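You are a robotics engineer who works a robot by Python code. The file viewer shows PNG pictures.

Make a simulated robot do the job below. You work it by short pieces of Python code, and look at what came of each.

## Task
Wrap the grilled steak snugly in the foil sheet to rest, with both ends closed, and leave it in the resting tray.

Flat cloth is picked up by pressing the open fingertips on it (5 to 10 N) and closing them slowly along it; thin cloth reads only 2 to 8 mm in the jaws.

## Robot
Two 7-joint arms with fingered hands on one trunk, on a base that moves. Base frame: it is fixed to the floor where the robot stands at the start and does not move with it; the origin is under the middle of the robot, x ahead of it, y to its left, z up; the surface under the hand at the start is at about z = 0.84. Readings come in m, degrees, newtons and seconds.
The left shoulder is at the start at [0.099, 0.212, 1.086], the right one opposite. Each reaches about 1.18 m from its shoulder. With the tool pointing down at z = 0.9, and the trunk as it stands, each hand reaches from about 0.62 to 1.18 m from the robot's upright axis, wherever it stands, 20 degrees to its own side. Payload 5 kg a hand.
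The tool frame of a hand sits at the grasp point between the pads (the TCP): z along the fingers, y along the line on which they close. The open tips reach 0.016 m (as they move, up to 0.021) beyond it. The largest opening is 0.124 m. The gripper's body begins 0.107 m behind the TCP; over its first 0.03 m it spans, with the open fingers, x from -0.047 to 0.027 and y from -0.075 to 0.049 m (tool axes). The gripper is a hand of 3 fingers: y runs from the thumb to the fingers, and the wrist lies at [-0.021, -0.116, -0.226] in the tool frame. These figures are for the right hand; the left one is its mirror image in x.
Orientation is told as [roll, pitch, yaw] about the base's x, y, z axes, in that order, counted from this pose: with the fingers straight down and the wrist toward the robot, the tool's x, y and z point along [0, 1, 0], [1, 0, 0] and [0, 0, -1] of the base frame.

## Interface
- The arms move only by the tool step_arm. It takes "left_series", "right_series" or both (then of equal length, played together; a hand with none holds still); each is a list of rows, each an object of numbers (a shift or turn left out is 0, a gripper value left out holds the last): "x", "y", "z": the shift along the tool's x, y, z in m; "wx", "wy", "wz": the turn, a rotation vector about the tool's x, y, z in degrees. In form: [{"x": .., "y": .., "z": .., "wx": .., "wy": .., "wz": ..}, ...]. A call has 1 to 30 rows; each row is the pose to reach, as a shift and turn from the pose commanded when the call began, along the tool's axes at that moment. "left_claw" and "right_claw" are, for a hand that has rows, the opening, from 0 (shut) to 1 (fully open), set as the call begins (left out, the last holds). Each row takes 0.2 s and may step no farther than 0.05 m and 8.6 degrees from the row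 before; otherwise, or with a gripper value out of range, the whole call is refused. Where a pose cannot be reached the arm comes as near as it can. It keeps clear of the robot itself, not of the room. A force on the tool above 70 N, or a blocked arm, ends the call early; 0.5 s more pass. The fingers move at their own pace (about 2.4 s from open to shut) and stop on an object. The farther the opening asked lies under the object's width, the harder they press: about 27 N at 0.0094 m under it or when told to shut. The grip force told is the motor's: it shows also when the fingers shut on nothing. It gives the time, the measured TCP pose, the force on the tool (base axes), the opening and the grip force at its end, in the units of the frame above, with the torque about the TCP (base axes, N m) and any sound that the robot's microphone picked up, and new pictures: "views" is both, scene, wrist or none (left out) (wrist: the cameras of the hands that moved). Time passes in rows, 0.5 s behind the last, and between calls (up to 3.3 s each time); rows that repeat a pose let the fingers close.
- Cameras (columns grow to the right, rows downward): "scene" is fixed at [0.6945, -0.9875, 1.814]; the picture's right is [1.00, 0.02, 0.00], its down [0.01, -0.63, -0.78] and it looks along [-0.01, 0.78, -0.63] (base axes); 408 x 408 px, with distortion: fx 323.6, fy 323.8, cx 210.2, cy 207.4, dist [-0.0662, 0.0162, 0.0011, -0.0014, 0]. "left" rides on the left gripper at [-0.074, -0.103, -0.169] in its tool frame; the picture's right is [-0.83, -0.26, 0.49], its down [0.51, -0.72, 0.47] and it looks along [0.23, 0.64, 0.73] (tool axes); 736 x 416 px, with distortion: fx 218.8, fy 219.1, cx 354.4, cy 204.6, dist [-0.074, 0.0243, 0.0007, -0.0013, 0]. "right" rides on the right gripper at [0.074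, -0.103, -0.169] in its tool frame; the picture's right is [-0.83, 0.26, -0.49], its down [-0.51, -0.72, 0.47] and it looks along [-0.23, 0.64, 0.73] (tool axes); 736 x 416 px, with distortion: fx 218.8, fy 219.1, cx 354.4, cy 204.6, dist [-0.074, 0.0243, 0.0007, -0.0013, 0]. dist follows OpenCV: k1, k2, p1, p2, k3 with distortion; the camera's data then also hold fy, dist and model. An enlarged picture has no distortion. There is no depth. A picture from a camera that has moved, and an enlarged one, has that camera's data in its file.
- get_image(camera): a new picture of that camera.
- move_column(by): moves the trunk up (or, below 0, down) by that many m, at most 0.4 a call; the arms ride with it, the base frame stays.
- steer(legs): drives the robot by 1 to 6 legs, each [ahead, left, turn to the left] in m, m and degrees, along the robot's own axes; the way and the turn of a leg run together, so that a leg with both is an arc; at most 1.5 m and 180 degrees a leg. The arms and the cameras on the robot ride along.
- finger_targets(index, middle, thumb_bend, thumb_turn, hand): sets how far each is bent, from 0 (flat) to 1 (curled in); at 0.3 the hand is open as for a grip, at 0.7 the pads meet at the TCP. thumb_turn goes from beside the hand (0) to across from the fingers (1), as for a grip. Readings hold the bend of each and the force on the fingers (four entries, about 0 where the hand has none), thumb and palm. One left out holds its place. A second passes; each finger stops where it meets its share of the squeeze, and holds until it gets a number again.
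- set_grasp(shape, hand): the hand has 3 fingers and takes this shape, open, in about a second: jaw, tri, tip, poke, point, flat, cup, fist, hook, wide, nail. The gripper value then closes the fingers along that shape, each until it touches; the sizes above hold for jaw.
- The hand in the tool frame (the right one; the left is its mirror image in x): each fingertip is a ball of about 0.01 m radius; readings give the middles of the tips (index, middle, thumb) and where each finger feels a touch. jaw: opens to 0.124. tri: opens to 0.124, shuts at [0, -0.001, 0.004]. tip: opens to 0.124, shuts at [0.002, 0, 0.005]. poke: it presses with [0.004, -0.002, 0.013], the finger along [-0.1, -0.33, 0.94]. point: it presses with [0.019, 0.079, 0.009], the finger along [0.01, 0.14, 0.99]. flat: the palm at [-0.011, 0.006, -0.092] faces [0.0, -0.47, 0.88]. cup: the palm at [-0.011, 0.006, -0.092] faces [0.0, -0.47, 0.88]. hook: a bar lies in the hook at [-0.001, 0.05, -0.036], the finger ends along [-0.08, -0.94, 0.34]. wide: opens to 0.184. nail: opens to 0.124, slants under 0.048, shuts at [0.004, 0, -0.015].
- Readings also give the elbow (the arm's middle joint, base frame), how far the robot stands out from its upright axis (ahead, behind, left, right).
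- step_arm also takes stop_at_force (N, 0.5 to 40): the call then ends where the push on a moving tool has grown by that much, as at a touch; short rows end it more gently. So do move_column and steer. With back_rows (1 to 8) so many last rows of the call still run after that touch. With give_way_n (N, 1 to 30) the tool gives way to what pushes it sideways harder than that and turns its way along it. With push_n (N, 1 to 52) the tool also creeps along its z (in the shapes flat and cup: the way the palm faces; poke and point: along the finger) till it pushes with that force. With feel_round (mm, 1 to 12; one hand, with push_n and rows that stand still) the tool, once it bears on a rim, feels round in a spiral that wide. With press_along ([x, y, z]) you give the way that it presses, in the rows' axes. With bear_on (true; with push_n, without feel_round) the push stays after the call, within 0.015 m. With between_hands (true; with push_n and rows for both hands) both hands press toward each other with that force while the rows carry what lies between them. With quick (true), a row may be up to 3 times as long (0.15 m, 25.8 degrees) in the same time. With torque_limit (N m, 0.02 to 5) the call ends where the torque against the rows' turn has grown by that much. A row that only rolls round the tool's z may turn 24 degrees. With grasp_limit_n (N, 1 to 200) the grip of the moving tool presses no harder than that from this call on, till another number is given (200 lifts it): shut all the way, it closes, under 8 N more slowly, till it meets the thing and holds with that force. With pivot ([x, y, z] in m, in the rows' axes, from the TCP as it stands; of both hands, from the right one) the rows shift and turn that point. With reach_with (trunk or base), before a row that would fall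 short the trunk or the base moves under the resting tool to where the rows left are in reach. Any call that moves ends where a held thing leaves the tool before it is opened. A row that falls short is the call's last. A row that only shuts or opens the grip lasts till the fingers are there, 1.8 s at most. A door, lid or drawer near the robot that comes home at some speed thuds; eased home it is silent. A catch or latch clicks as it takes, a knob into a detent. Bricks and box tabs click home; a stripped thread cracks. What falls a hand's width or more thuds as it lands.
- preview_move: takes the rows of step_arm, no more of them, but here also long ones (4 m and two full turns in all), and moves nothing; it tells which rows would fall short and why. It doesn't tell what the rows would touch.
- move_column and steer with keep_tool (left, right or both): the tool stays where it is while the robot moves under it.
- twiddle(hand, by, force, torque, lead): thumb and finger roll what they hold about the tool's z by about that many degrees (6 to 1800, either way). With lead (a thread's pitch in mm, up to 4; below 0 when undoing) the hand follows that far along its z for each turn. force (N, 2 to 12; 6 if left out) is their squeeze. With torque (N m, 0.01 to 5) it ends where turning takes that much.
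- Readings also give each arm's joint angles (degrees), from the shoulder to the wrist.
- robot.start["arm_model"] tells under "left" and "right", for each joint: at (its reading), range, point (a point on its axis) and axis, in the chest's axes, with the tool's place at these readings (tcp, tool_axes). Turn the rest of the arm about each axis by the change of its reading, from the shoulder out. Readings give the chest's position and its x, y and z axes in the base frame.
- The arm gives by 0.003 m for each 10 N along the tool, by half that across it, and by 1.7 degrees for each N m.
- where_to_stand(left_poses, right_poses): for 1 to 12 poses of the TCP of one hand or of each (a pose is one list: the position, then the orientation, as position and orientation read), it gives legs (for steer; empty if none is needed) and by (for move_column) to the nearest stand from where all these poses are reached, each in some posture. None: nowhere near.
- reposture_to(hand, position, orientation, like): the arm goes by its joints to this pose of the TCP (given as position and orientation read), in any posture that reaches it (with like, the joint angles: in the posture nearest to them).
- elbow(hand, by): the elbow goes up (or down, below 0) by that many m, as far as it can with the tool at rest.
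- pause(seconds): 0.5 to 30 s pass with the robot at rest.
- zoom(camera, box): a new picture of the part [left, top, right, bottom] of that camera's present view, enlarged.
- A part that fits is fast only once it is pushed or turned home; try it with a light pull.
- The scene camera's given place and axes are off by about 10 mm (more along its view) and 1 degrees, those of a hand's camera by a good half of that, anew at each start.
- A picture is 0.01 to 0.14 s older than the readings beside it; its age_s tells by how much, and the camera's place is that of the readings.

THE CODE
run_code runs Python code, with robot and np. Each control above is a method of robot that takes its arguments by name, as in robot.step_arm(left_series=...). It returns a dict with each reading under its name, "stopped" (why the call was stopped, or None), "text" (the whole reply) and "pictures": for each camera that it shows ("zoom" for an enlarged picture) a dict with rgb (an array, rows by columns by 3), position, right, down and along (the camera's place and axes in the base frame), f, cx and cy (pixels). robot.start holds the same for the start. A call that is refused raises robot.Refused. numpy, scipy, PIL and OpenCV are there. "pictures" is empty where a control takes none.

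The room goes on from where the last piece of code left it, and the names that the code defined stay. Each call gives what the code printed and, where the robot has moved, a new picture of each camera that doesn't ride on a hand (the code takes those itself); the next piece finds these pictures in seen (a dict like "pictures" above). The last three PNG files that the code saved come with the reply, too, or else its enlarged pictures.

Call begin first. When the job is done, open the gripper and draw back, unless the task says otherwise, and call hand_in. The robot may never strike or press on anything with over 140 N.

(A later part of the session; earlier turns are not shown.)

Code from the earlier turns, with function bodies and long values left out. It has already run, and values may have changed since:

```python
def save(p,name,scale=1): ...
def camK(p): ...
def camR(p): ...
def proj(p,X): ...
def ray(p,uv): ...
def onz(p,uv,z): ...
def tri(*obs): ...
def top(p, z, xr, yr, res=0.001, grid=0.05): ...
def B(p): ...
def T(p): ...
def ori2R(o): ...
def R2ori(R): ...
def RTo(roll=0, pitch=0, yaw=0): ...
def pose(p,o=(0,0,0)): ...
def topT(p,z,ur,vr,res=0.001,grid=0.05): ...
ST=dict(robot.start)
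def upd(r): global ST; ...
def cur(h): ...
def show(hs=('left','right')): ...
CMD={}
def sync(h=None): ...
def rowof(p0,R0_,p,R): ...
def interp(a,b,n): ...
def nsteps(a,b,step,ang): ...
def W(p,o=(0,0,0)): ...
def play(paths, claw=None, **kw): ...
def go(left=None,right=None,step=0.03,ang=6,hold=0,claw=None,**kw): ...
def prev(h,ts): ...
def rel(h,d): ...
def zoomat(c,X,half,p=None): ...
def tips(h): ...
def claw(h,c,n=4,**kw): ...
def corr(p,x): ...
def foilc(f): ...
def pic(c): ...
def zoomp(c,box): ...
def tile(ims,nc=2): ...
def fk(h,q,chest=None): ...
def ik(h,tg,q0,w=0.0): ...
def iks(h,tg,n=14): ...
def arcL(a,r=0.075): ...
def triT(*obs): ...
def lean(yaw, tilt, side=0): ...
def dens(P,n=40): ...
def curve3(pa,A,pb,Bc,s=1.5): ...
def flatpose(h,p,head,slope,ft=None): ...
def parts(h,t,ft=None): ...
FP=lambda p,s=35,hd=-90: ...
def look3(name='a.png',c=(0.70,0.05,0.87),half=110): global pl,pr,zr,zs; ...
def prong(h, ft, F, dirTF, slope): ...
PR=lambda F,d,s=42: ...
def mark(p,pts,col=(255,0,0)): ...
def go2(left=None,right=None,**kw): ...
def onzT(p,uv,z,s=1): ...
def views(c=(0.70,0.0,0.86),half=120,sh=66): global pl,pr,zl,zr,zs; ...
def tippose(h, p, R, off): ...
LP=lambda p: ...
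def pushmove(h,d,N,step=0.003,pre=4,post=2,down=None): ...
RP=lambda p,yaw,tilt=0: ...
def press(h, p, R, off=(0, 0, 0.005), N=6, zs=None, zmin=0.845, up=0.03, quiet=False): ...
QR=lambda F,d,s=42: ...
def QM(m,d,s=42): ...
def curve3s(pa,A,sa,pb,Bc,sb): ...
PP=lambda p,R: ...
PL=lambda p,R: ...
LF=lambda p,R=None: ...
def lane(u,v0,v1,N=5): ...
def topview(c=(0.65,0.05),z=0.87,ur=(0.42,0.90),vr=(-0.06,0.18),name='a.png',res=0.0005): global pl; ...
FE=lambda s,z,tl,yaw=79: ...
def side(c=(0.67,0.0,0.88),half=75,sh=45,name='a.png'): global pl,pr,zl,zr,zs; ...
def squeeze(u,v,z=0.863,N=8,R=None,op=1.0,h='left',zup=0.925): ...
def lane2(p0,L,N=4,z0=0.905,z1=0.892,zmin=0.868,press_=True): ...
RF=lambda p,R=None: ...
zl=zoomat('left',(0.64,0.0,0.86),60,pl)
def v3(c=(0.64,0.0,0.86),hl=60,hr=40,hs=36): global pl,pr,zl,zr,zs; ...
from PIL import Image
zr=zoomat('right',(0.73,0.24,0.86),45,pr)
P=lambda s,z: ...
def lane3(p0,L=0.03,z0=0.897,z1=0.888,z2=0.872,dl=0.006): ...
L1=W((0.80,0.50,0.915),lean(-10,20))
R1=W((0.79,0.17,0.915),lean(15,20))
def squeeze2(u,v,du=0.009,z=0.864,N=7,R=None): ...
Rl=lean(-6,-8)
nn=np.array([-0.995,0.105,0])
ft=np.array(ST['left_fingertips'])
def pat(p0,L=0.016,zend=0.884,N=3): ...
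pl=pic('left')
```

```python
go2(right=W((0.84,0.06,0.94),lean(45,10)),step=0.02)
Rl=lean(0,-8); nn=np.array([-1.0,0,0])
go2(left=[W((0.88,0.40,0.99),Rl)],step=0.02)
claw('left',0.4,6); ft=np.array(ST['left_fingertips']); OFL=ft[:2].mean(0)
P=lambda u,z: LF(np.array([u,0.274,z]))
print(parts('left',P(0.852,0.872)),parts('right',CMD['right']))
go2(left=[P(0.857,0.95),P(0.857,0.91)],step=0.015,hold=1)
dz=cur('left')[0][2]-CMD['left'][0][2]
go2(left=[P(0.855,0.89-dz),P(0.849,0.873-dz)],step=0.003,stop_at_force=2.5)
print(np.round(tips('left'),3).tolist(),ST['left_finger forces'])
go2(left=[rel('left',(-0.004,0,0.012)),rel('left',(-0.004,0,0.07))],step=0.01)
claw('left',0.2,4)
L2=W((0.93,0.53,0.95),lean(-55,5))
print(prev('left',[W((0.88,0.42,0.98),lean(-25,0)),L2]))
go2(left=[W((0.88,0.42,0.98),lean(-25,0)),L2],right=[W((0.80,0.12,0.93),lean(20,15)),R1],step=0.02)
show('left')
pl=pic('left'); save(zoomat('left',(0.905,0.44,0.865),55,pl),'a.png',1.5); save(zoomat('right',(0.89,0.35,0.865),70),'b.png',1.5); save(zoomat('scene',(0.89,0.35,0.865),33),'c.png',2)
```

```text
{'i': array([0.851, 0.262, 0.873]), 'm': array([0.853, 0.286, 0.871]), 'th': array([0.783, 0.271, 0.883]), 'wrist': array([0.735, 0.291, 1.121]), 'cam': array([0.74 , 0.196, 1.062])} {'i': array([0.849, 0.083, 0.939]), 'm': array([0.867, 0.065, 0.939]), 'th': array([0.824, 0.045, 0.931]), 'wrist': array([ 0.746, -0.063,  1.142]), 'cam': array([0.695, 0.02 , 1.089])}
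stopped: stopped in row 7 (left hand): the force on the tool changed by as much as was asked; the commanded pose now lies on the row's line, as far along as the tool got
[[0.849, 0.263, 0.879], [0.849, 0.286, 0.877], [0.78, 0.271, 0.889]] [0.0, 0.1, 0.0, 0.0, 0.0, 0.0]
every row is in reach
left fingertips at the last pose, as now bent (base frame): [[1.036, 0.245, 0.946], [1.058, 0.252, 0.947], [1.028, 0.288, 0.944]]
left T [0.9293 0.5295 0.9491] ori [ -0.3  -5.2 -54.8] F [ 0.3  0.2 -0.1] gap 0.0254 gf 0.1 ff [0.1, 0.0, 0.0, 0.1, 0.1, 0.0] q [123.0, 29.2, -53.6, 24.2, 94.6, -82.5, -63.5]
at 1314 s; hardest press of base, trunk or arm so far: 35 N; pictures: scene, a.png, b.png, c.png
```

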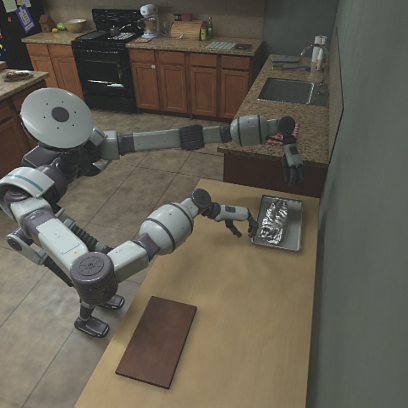

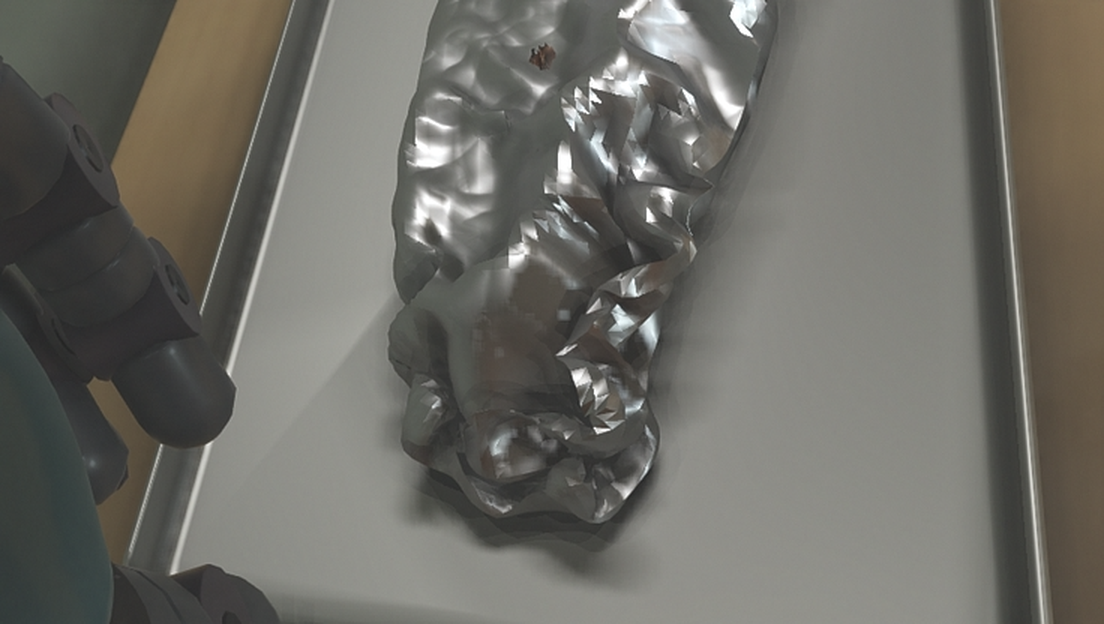

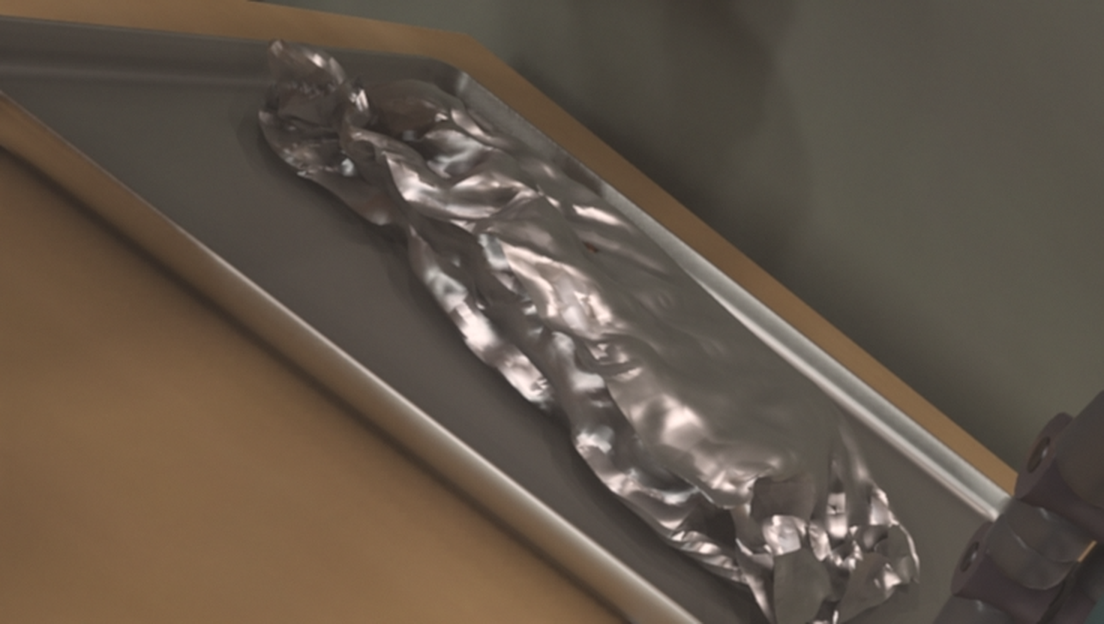

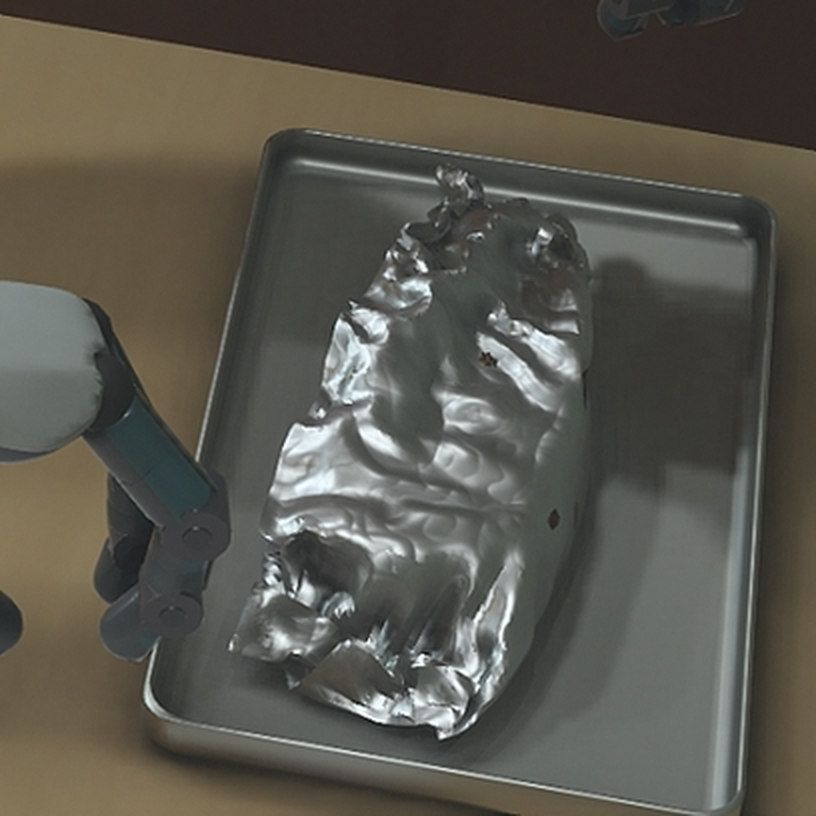

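```python
Rg=lean(-3,0)
go2(right=[W((0.80,0.14,0.93),lean(20,15)),W((0.80,0.10,0.94),lean(30,15))],left=[W((0.90,0.44,0.98),lean(-25,0)),W((0.907,0.36,0.96),Rg)],step=0.02)
claw('left',0.95,8,grasp_limit_n=5)
go2(left=[W((0.907,0.355,0.92),Rg)],step=0.01,hold=1)
dz=cur('left')[0][2]-CMD['left'][0][2]
go2(left=[W((0.907,0.355,0.872-dz),Rg)],step=0.004,stop_at_force=3)
print(np.round(tips('left'),3).tolist())
claw('left',0.60,7,grasp_limit_n=5)
print(ST['left_finger_gap'],np.round(tips('left'),3).tolist(),ST['left_finger forces'])
claw('left',0.92,5)
go2(left=rel('left',(0,0,0.09)),step=0.01)
claw('left',0.2,6)
go2(left=[W((0.95,0.45,1.0),lean(-25,-15))],right=[R1],step=0.02)
pl=pic('left'); topT(pl,0.875,(0.78,1.06),(0.14,0.56),0.0004).save('a.png')
save(zoomat('right',(0.89,0.35,0.865),70),'b.png',1.5); save(zoomat('scene',(0.89,0.35,0.865),33),'c.png',2)
```

```text
[[0.975, 0.342, 0.866], [0.977, 0.366, 0.866], [0.838, 0.357, 0.868]]
0.0707 [[0.954, 0.344, 0.865], [0.952, 0.368, 0.866], [0.861, 0.356, 0.867]] [0.1, 0.1, 0.0, 0.0, 0.0, 0.1]
at 1336 s; hardest press of base, trunk or arm so far: 35 N; pictures: scene, a.png, b.png, c.png
```

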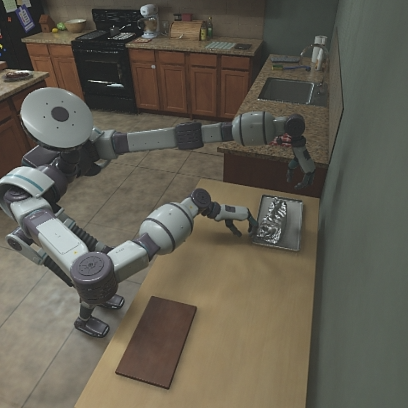

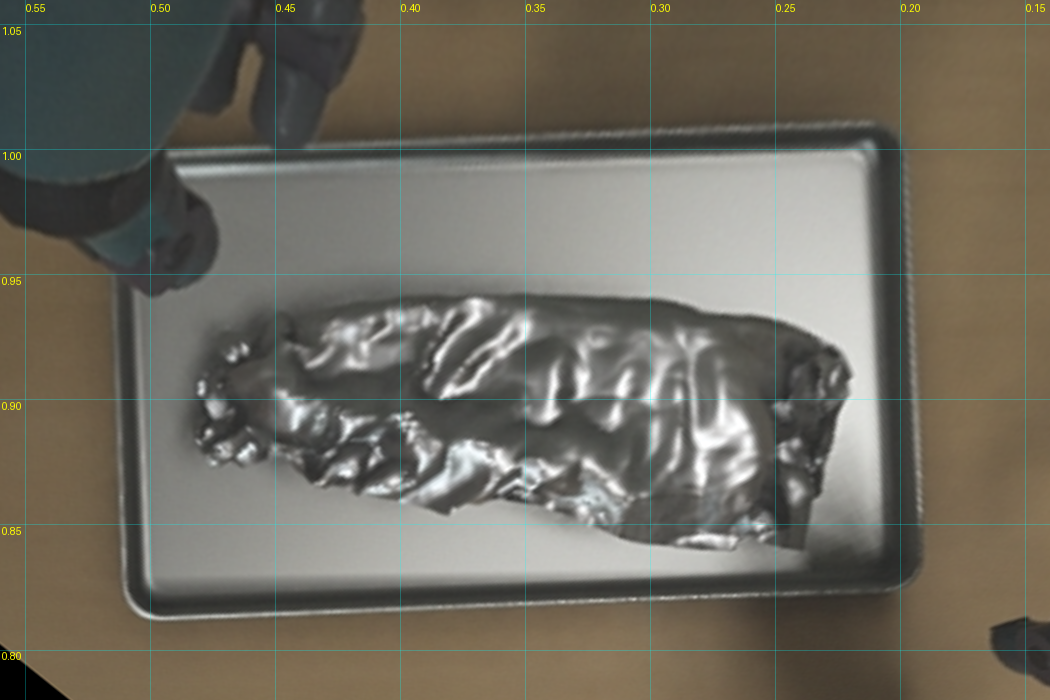

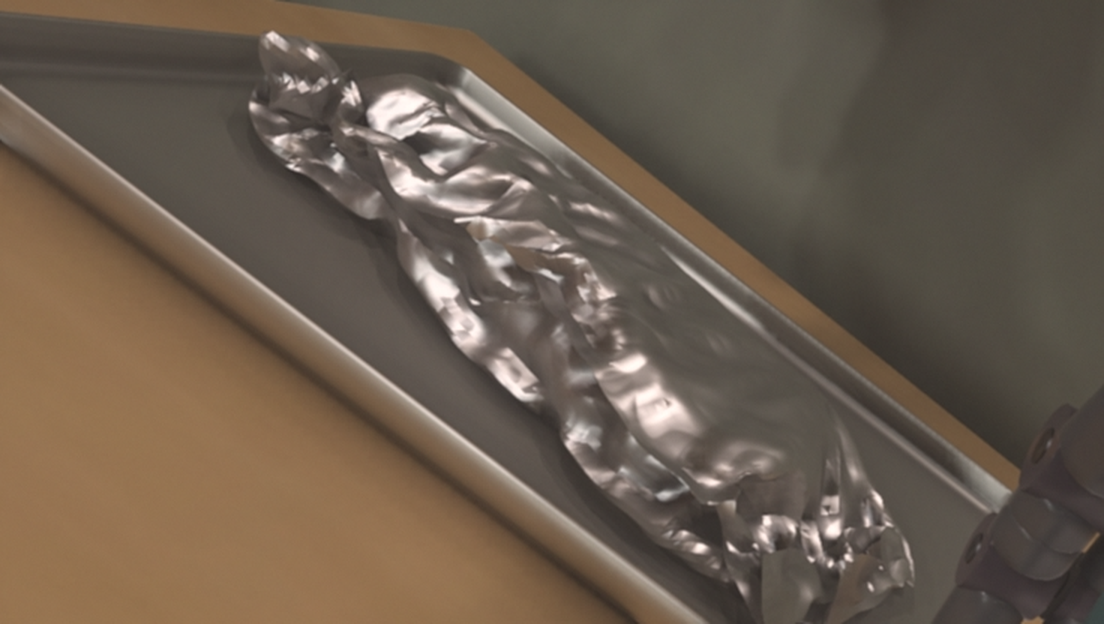

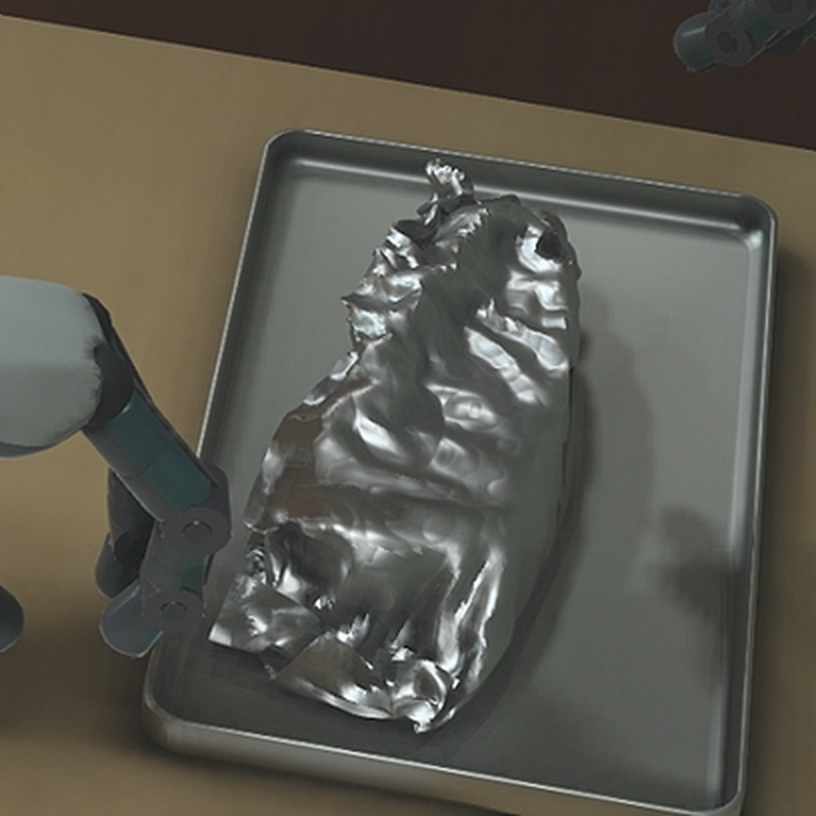

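```python
R2=W((0.93,0.10,0.925),lean(75,22))
print(prev('right',[W((0.84,0.10,0.95),lean(45,15)),R2])); print(parts('right',R2))
go2(left=[W((0.86,0.48,0.97),lean(-15,5)),L1],right=[W((0.84,0.10,0.95),lean(45,15)),R2],step=0.02)
r=robot.pause(seconds=20); upd(r)
pl=pic('left'); pr=pic('right')
save(zoomat('left',(0.885,0.35,0.865),70,pl),'a.png',1.5); save(zoomat('right',(0.89,0.27,0.865),42,pr),'b.png',1.5); save(zoomat('scene',(0.89,0.35,0.865),33),'c.png',2)
```

```text
every row is in reach
right fingertips at the last pose, as now bent (base frame): [[0.927, -0.123, 0.926], [0.949, -0.135, 0.926], [0.914, -0.164, 0.91]]
{'i': array([0.927, 0.124, 0.928]), 'm': array([0.951, 0.117, 0.929]), 'th': array([0.924, 0.081, 0.912]), 'wrist': array([ 0.901, -0.091,  1.091]), 'cam': array([ 0.817, -0.034,  1.043])}
at 1361 s; hardest press of base, trunk or arm so far: 35 N; pictures: scene, a.png, b.png, c.png
```

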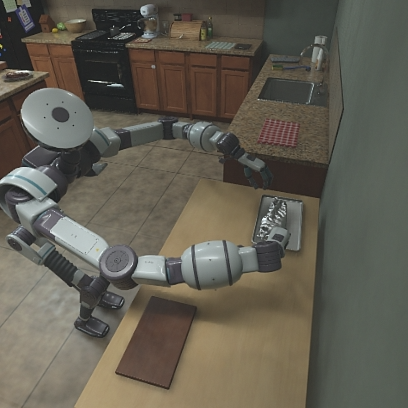

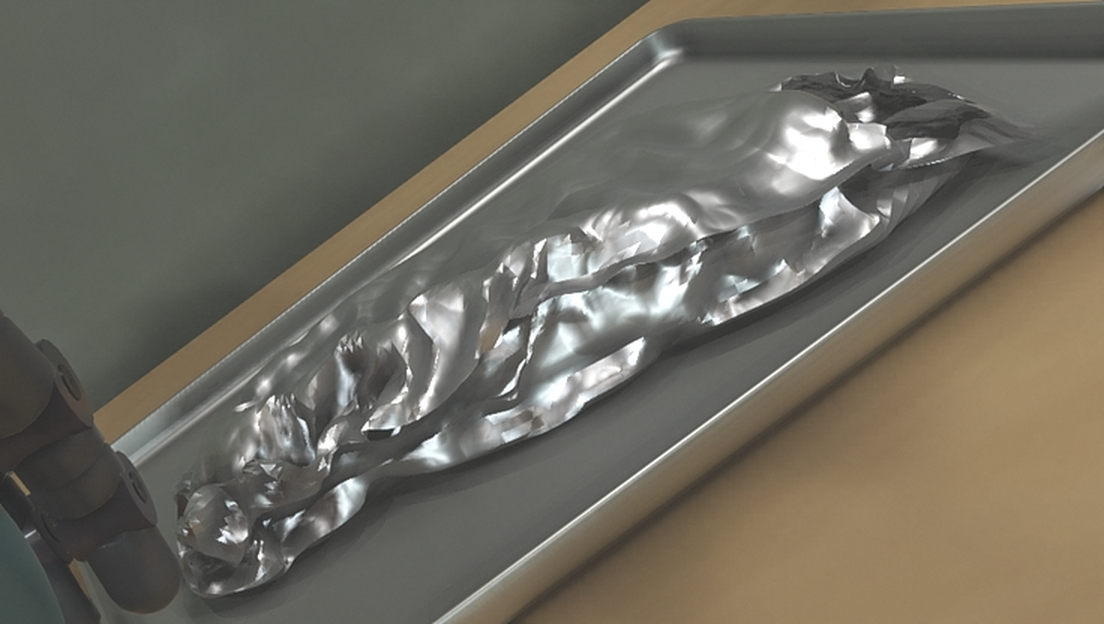

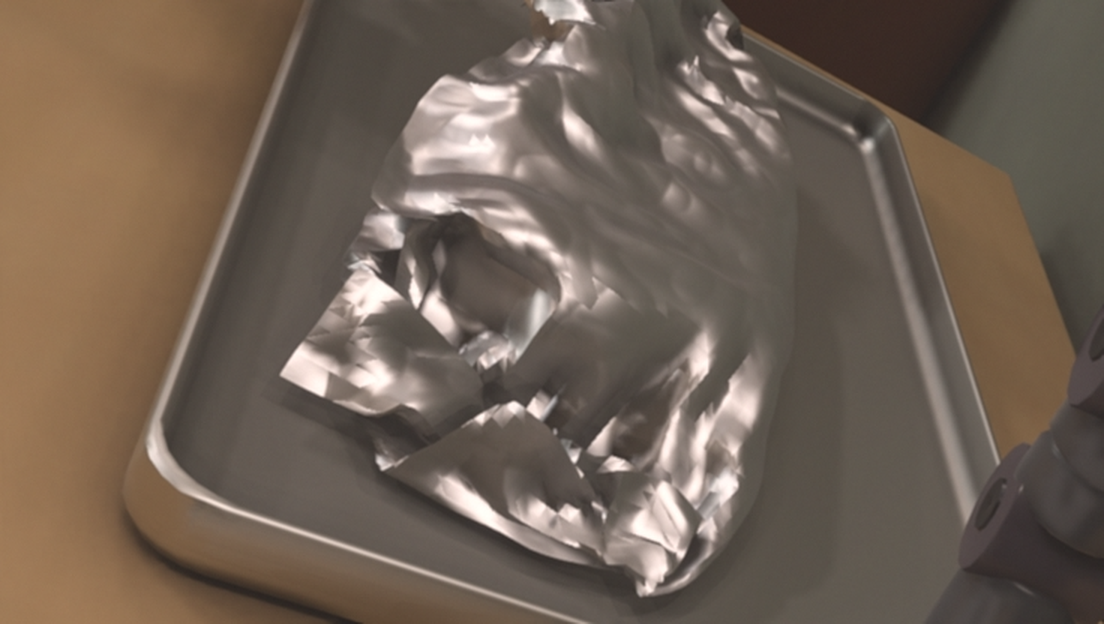

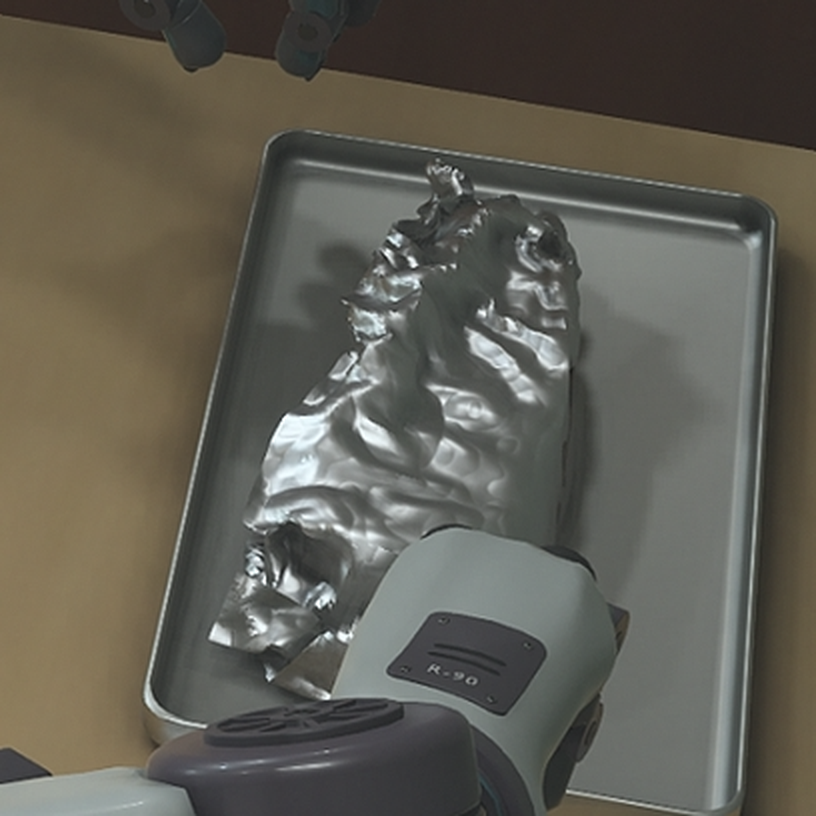

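```python
go2(left=[W((0.76,0.48,1.0),lean(-10,5)),W((0.62,0.42,1.06),lean(-10,0))],right=[W((0.84,0.06,1.0),lean(50,8)),W((0.62,-0.08,1.06),lean(20,0))],step=0.02)
claw('left',1.0,10,grasp_limit_n=200); claw('right',1.0,10,grasp_limit_n=200)
r=robot.pause(seconds=5); upd(r); show()
s1=pic('scene'); save(s1,'a.png',2); save(zoomat('scene',(0.90,0.35,0.865),33),'b.png',2)
save(zoomat('left',(0.90,0.35,0.865),45),'c.png',1.5)
```

```text
left T [0.6208 0.42   1.0589] ori [-0.1  0.  -9.8] F [-0.7 -0.5 -0.2] gap 0.1191 gf 0.0 ff [0.1, 0.0, 0.0, 0.0, 0.0, 0.0] q [121.1, 64.7, -58.7, 116.6, 76.6, -86.5, 38.5]
right T [ 0.6226 -0.0813  1.0564] ori [ 0.2 -0.1 20.4] F [-0.3  0.   0.2] gap 0.1216 gf 0.0 ff [0.1, 0.0, 0.1, 0.1, 0.0, 0.1] q [149.6, 62.0, -93.7, 118.1, 85.3, -70.4, 39.9]
at 1382 s; hardest press of base, trunk or arm so far: 35 N; pictures: scene, a.png, b.png, c.png
```

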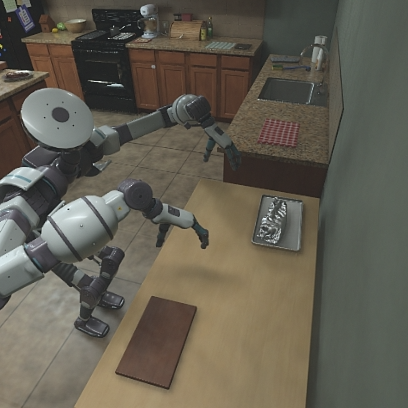

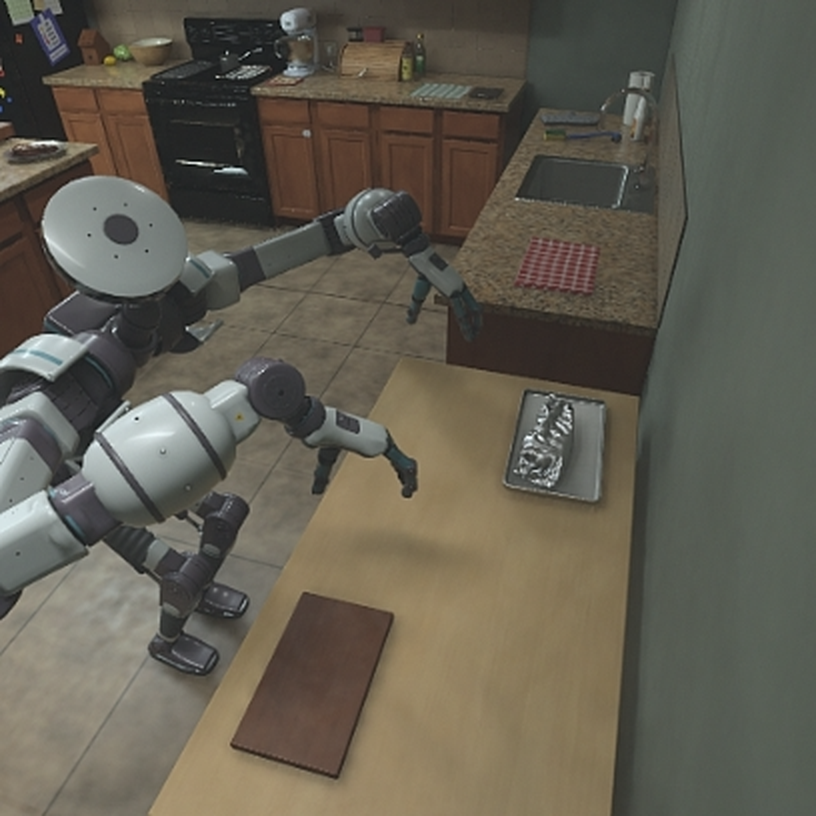

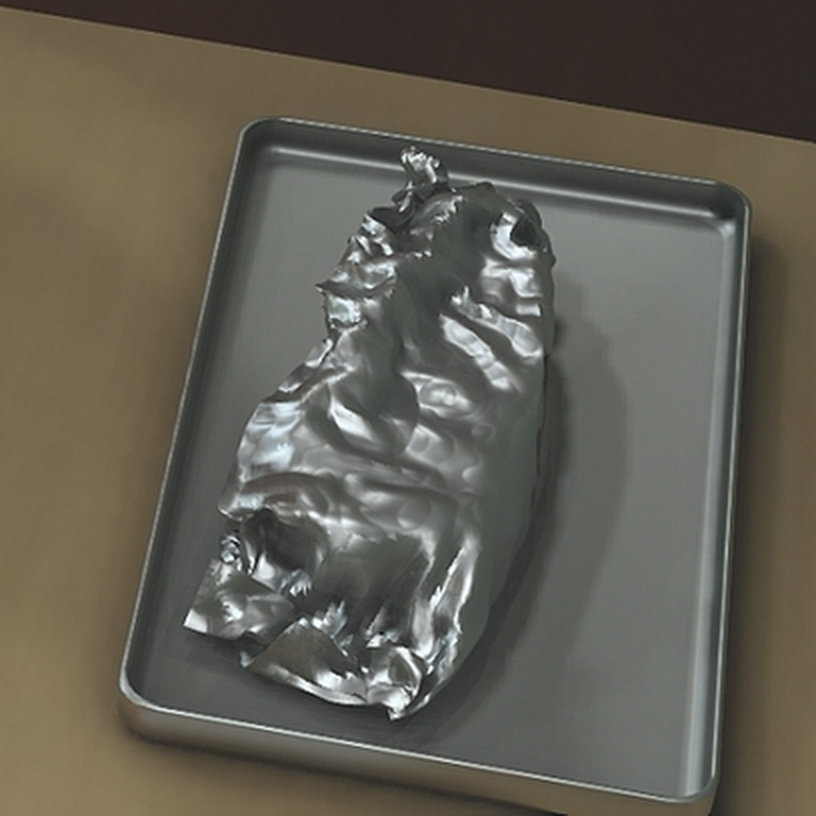

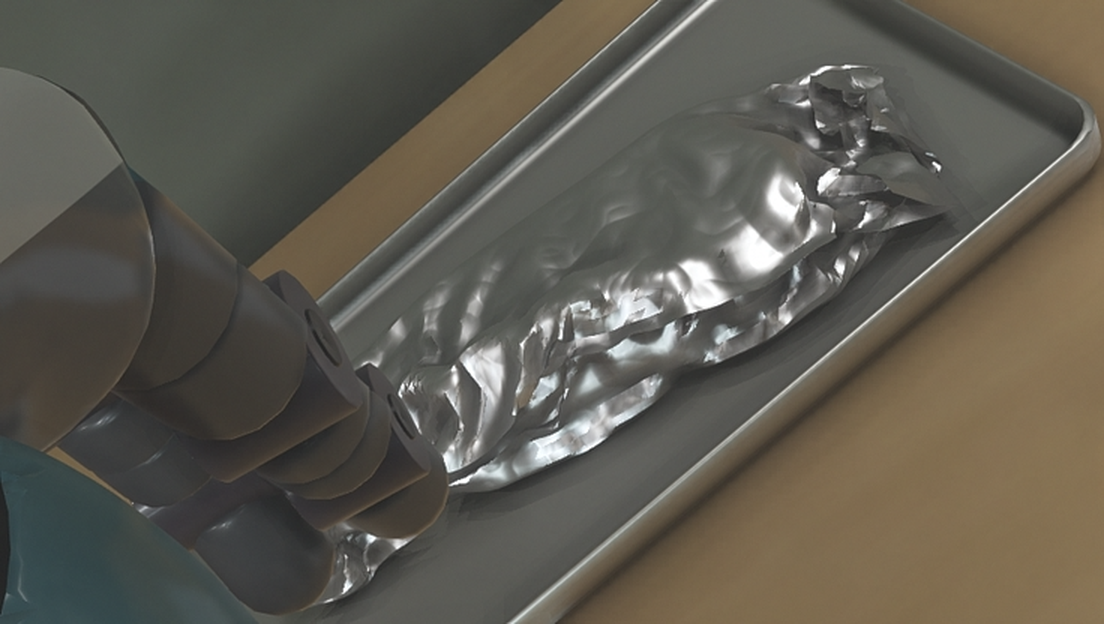

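```python
z=zoomat('scene',(0.94,0.32,0.855),14); 
im=z['rgb'].astype(float); im=np.clip((im-20)*2.0,0,255).astype(np.uint8)
Image.fromarray(im).resize((816,816),Image.LANCZOS).save('a.png')
```

```text
at 1382 s; hardest press of base, trunk or arm so far: 35 N; pictures: a.png
```

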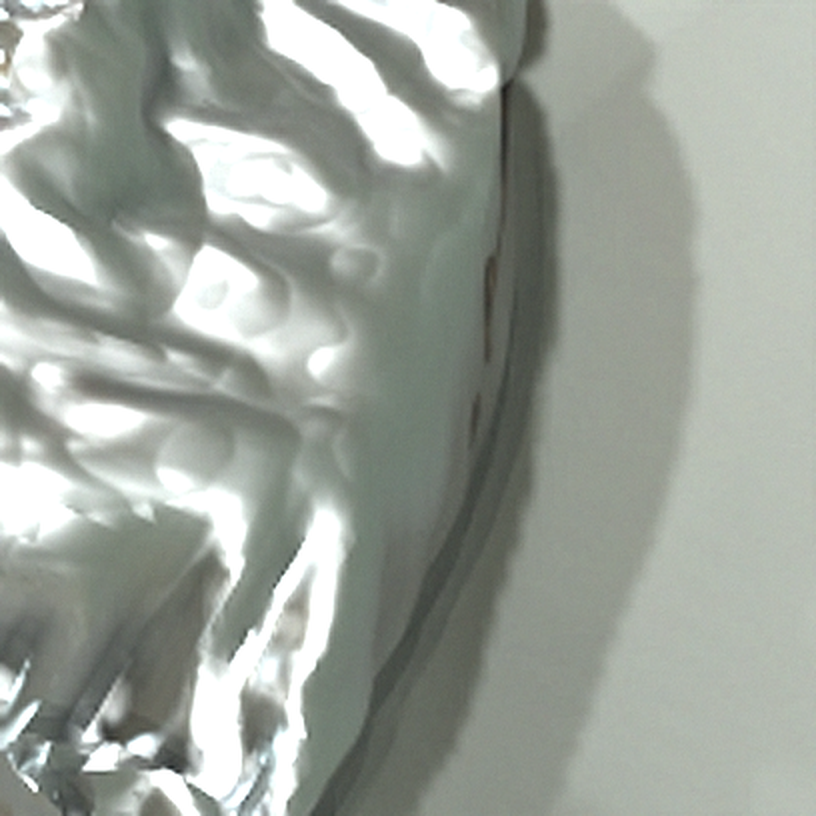

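```python
Rl=lean(-3,-8)
go2(left=[W((0.80,0.40,1.0),Rl)],right=[W((0.72,0.04,1.0),lean(25,5)),W((0.80,0.10,0.94),lean(30,15))],step=0.02) if False else None
go2(left=W((0.82,0.38,1.0),Rl),right=W((0.76,0.06,0.97),lean(30,12)),step=0.02)
claw('left',0.4,8); claw('right',0.2,8)
ft=np.array(ST['left_fingertips']); OFL=ft[:2].mean(0)
def ease(u,v,d=0.008,N=2):
    P=lambda z: LF(np.array([u,v,z]))
    go2(left=[P(0.95),P(0.905)],step=0.015,hold=1)
    go2(left=[P(0.88)],step=0.003,stop_at_force=1.8)
    t0=np.round(tips('left')[:2],3).tolist()
    pushmove('left',(d,0,0),N,step=0.002,pre=2,post=1)
    print(t0,np.round(tips('left')[:2],3).tolist(),np.round(T(ST['left_wrist_force']),1))
    go2(left=rel('left',(0,0,0.06)),step=0.01)
def farzoom():
    z=zoomat('scene',(0.93,0.33,0.86),18); im=np.clip((z['rgb'].astype(float)-20)*1.7,0,255).astype(np.uint8)
    return Image.fromarray(im).resize((816,816),Image.LANCZOS)
ease(0.912,0.345)
go2(left=W((0.84,0.47,0.98),lean(-15,5)),step=0.02)
farzoom().save('a.png'); save(zoomat('right',(0.89,0.35,0.865),50),'b.png',1.5); save(zoomat('scene',(0.90,0.35,0.865),33),'c.png',2)
```

```text
stopped: stopped in row 7 (left hand): the force on the tool changed by as much as was asked; the commanded pose now lies on the row's line, as far along as the tool got
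[[0.911, 0.333, 0.89], [0.911, 0.357, 0.89]] [[0.919, 0.331, 0.891], [0.92, 0.355, 0.891]] [-1.1 -0.7  2.5]
at 1404 s; hardest press of base, trunk or arm so far: 35 N; pictures: scene, a.png, b.png, c.png
```

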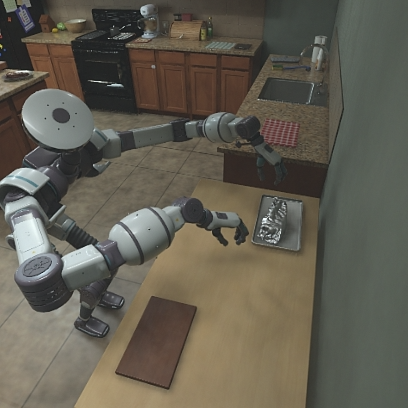

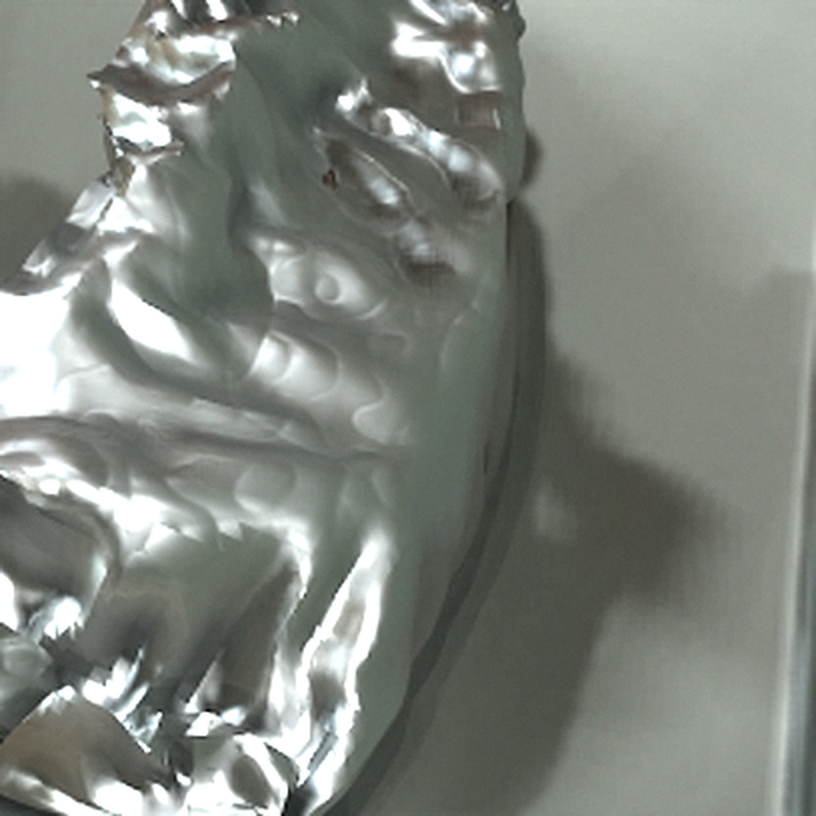

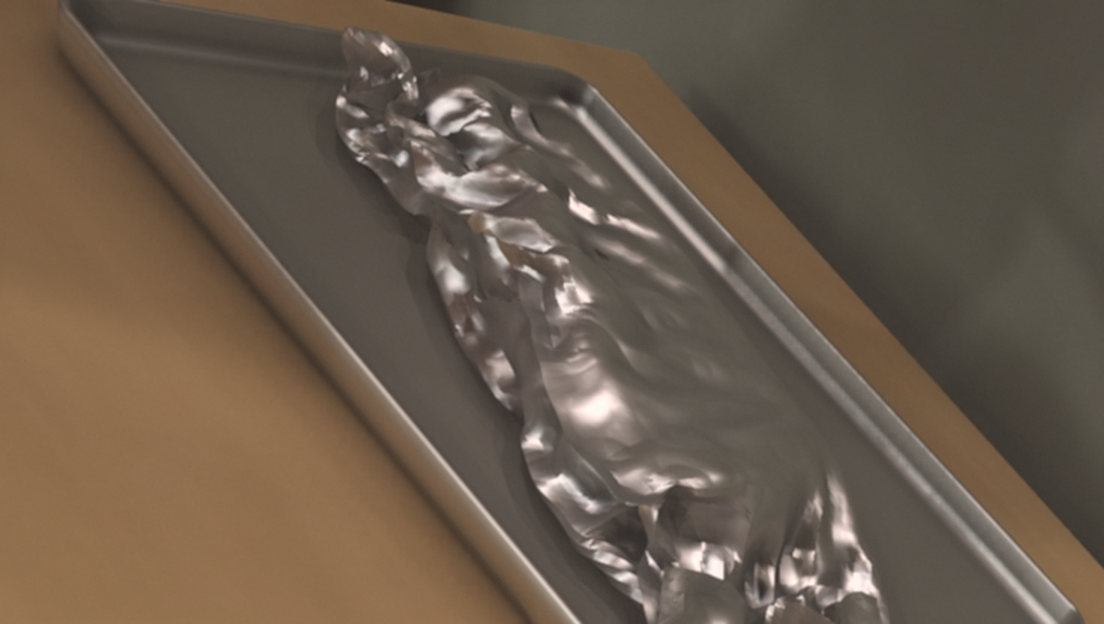

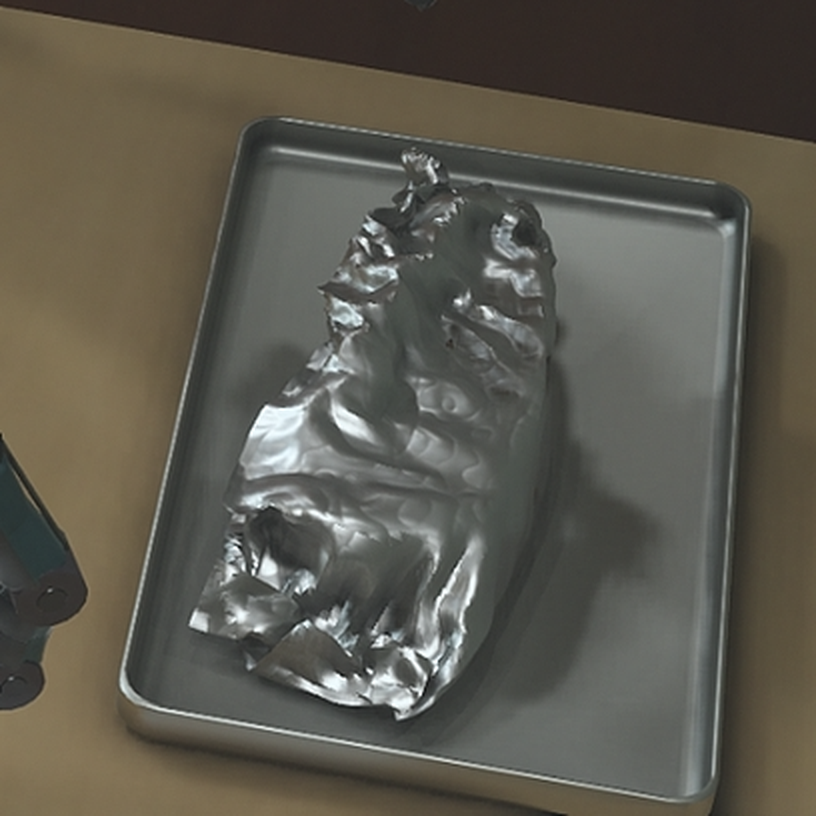

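```python
go2(left=W((0.87,0.36,0.97),Rl),step=0.02)
ease(0.908,0.302,d=0.006)
claw('left',0.2,4)
go2(left=[W((0.84,0.47,0.97),lean(-15,5)),L1],right=[W((0.78,0.12,0.94),lean(20,15)),R1],step=0.02)
farzoom().save('c.png'); save(zoomat('left',(0.885,0.35,0.865),70),'a.png',1.5); save(zoomat('right',(0.89,0.335,0.865),78),'b.png',1.5)
```

```text
stopped: stopped in row 6 (left hand): the force on the tool changed by as much as was asked; the commanded pose now lies on the row's line, as far along as the tool got
[[0.908, 0.292, 0.893], [0.909, 0.317, 0.893]] [[0.911, 0.29, 0.891], [0.913, 0.315, 0.891]] [-0.5  0.1  2.7]
at 1421 s; hardest press of base, trunk or arm so far: 35 N; pictures: scene, c.png, a.png, b.png
```

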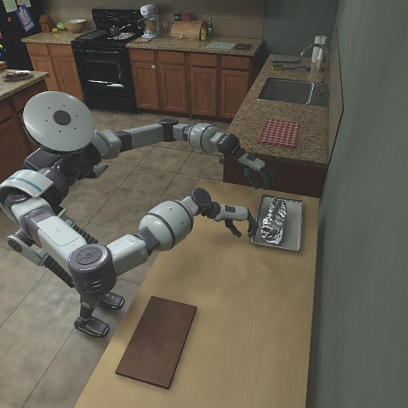

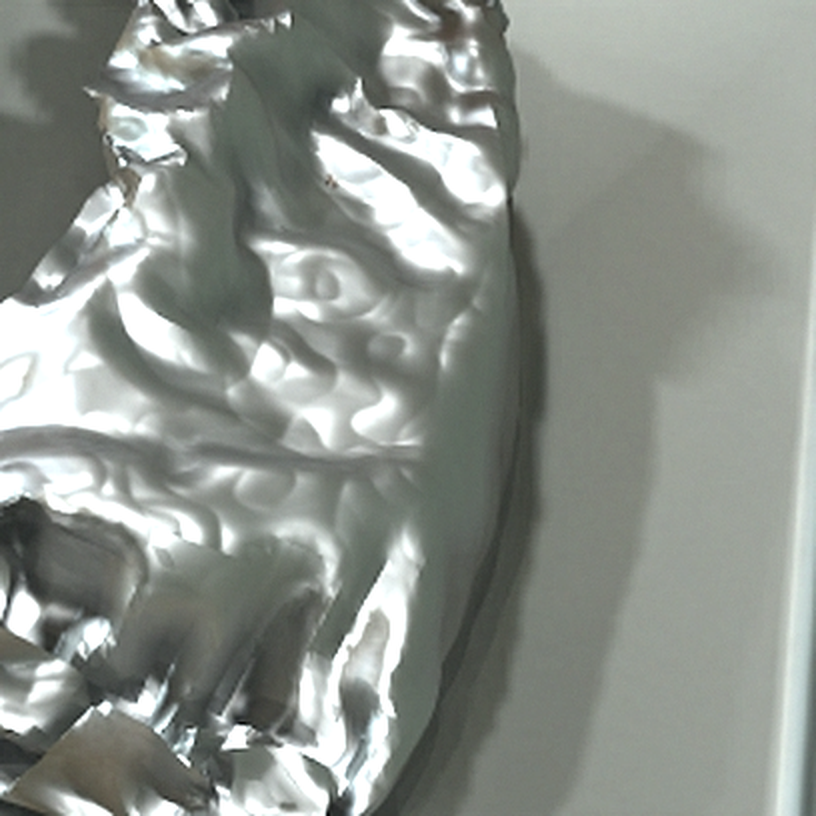

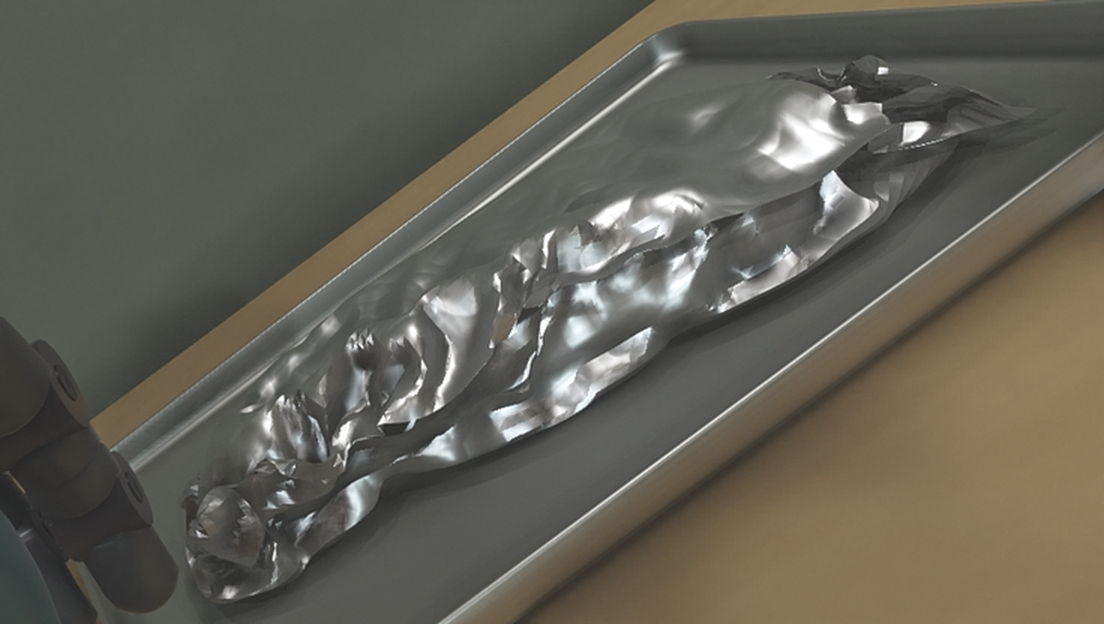

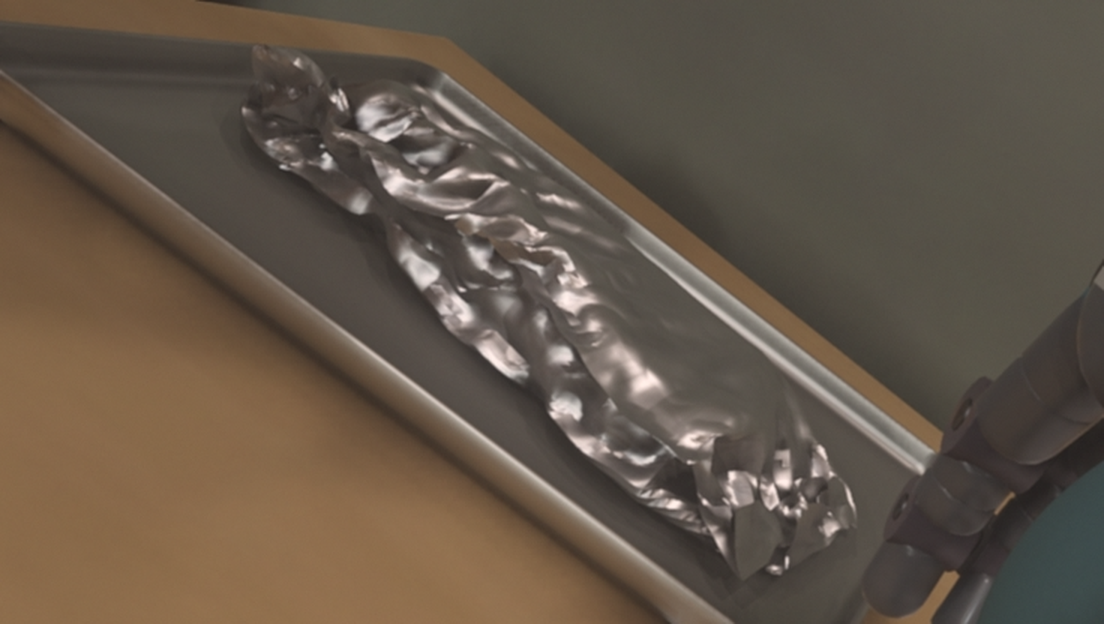

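```python
go2(left=[W((0.76,0.48,1.0),lean(-10,5)),W((0.62,0.45,1.06),lean(-10,0))],right=[W((0.74,0.10,1.0),lean(18,8)),W((0.62,-0.08,1.06),lean(20,0))],step=0.02)
claw('left',1.0,10); claw('right',1.0,10)
r=robot.pause(seconds=8); upd(r); show()
save(pic('scene'),'a.png',2); save(zoomat('scene',(0.90,0.35,0.865),33),'b.png',2)
```

```text
left T [0.6197 0.4491 1.0589] ori [ 0.  -0.2 -9.7] F [0.2 0.6 0.4] gap 0.1182 gf 0.1 ff [0.1, 0.1, 0.1, 0.0, 0.0, 0.0] q [118.1, 66.9, -55.1, 115.8, 77.1, -86.2, 35.0]
right T [ 0.6195 -0.0812  1.058 ] ori [ 0.4  0.  19.9] F [ 0.2 -0.1 -0.6] gap 0.1172 gf 0.0 ff [0.0, 0.1, 0.0, 0.0, 0.0, 0.0] q [146.6, 62.3, -89.5, 118.5, 84.6, -72.6, 40.3]
at 1450 s; hardest press of base, trunk or arm so far: 35 N; pictures: scene, a.png, b.png
```

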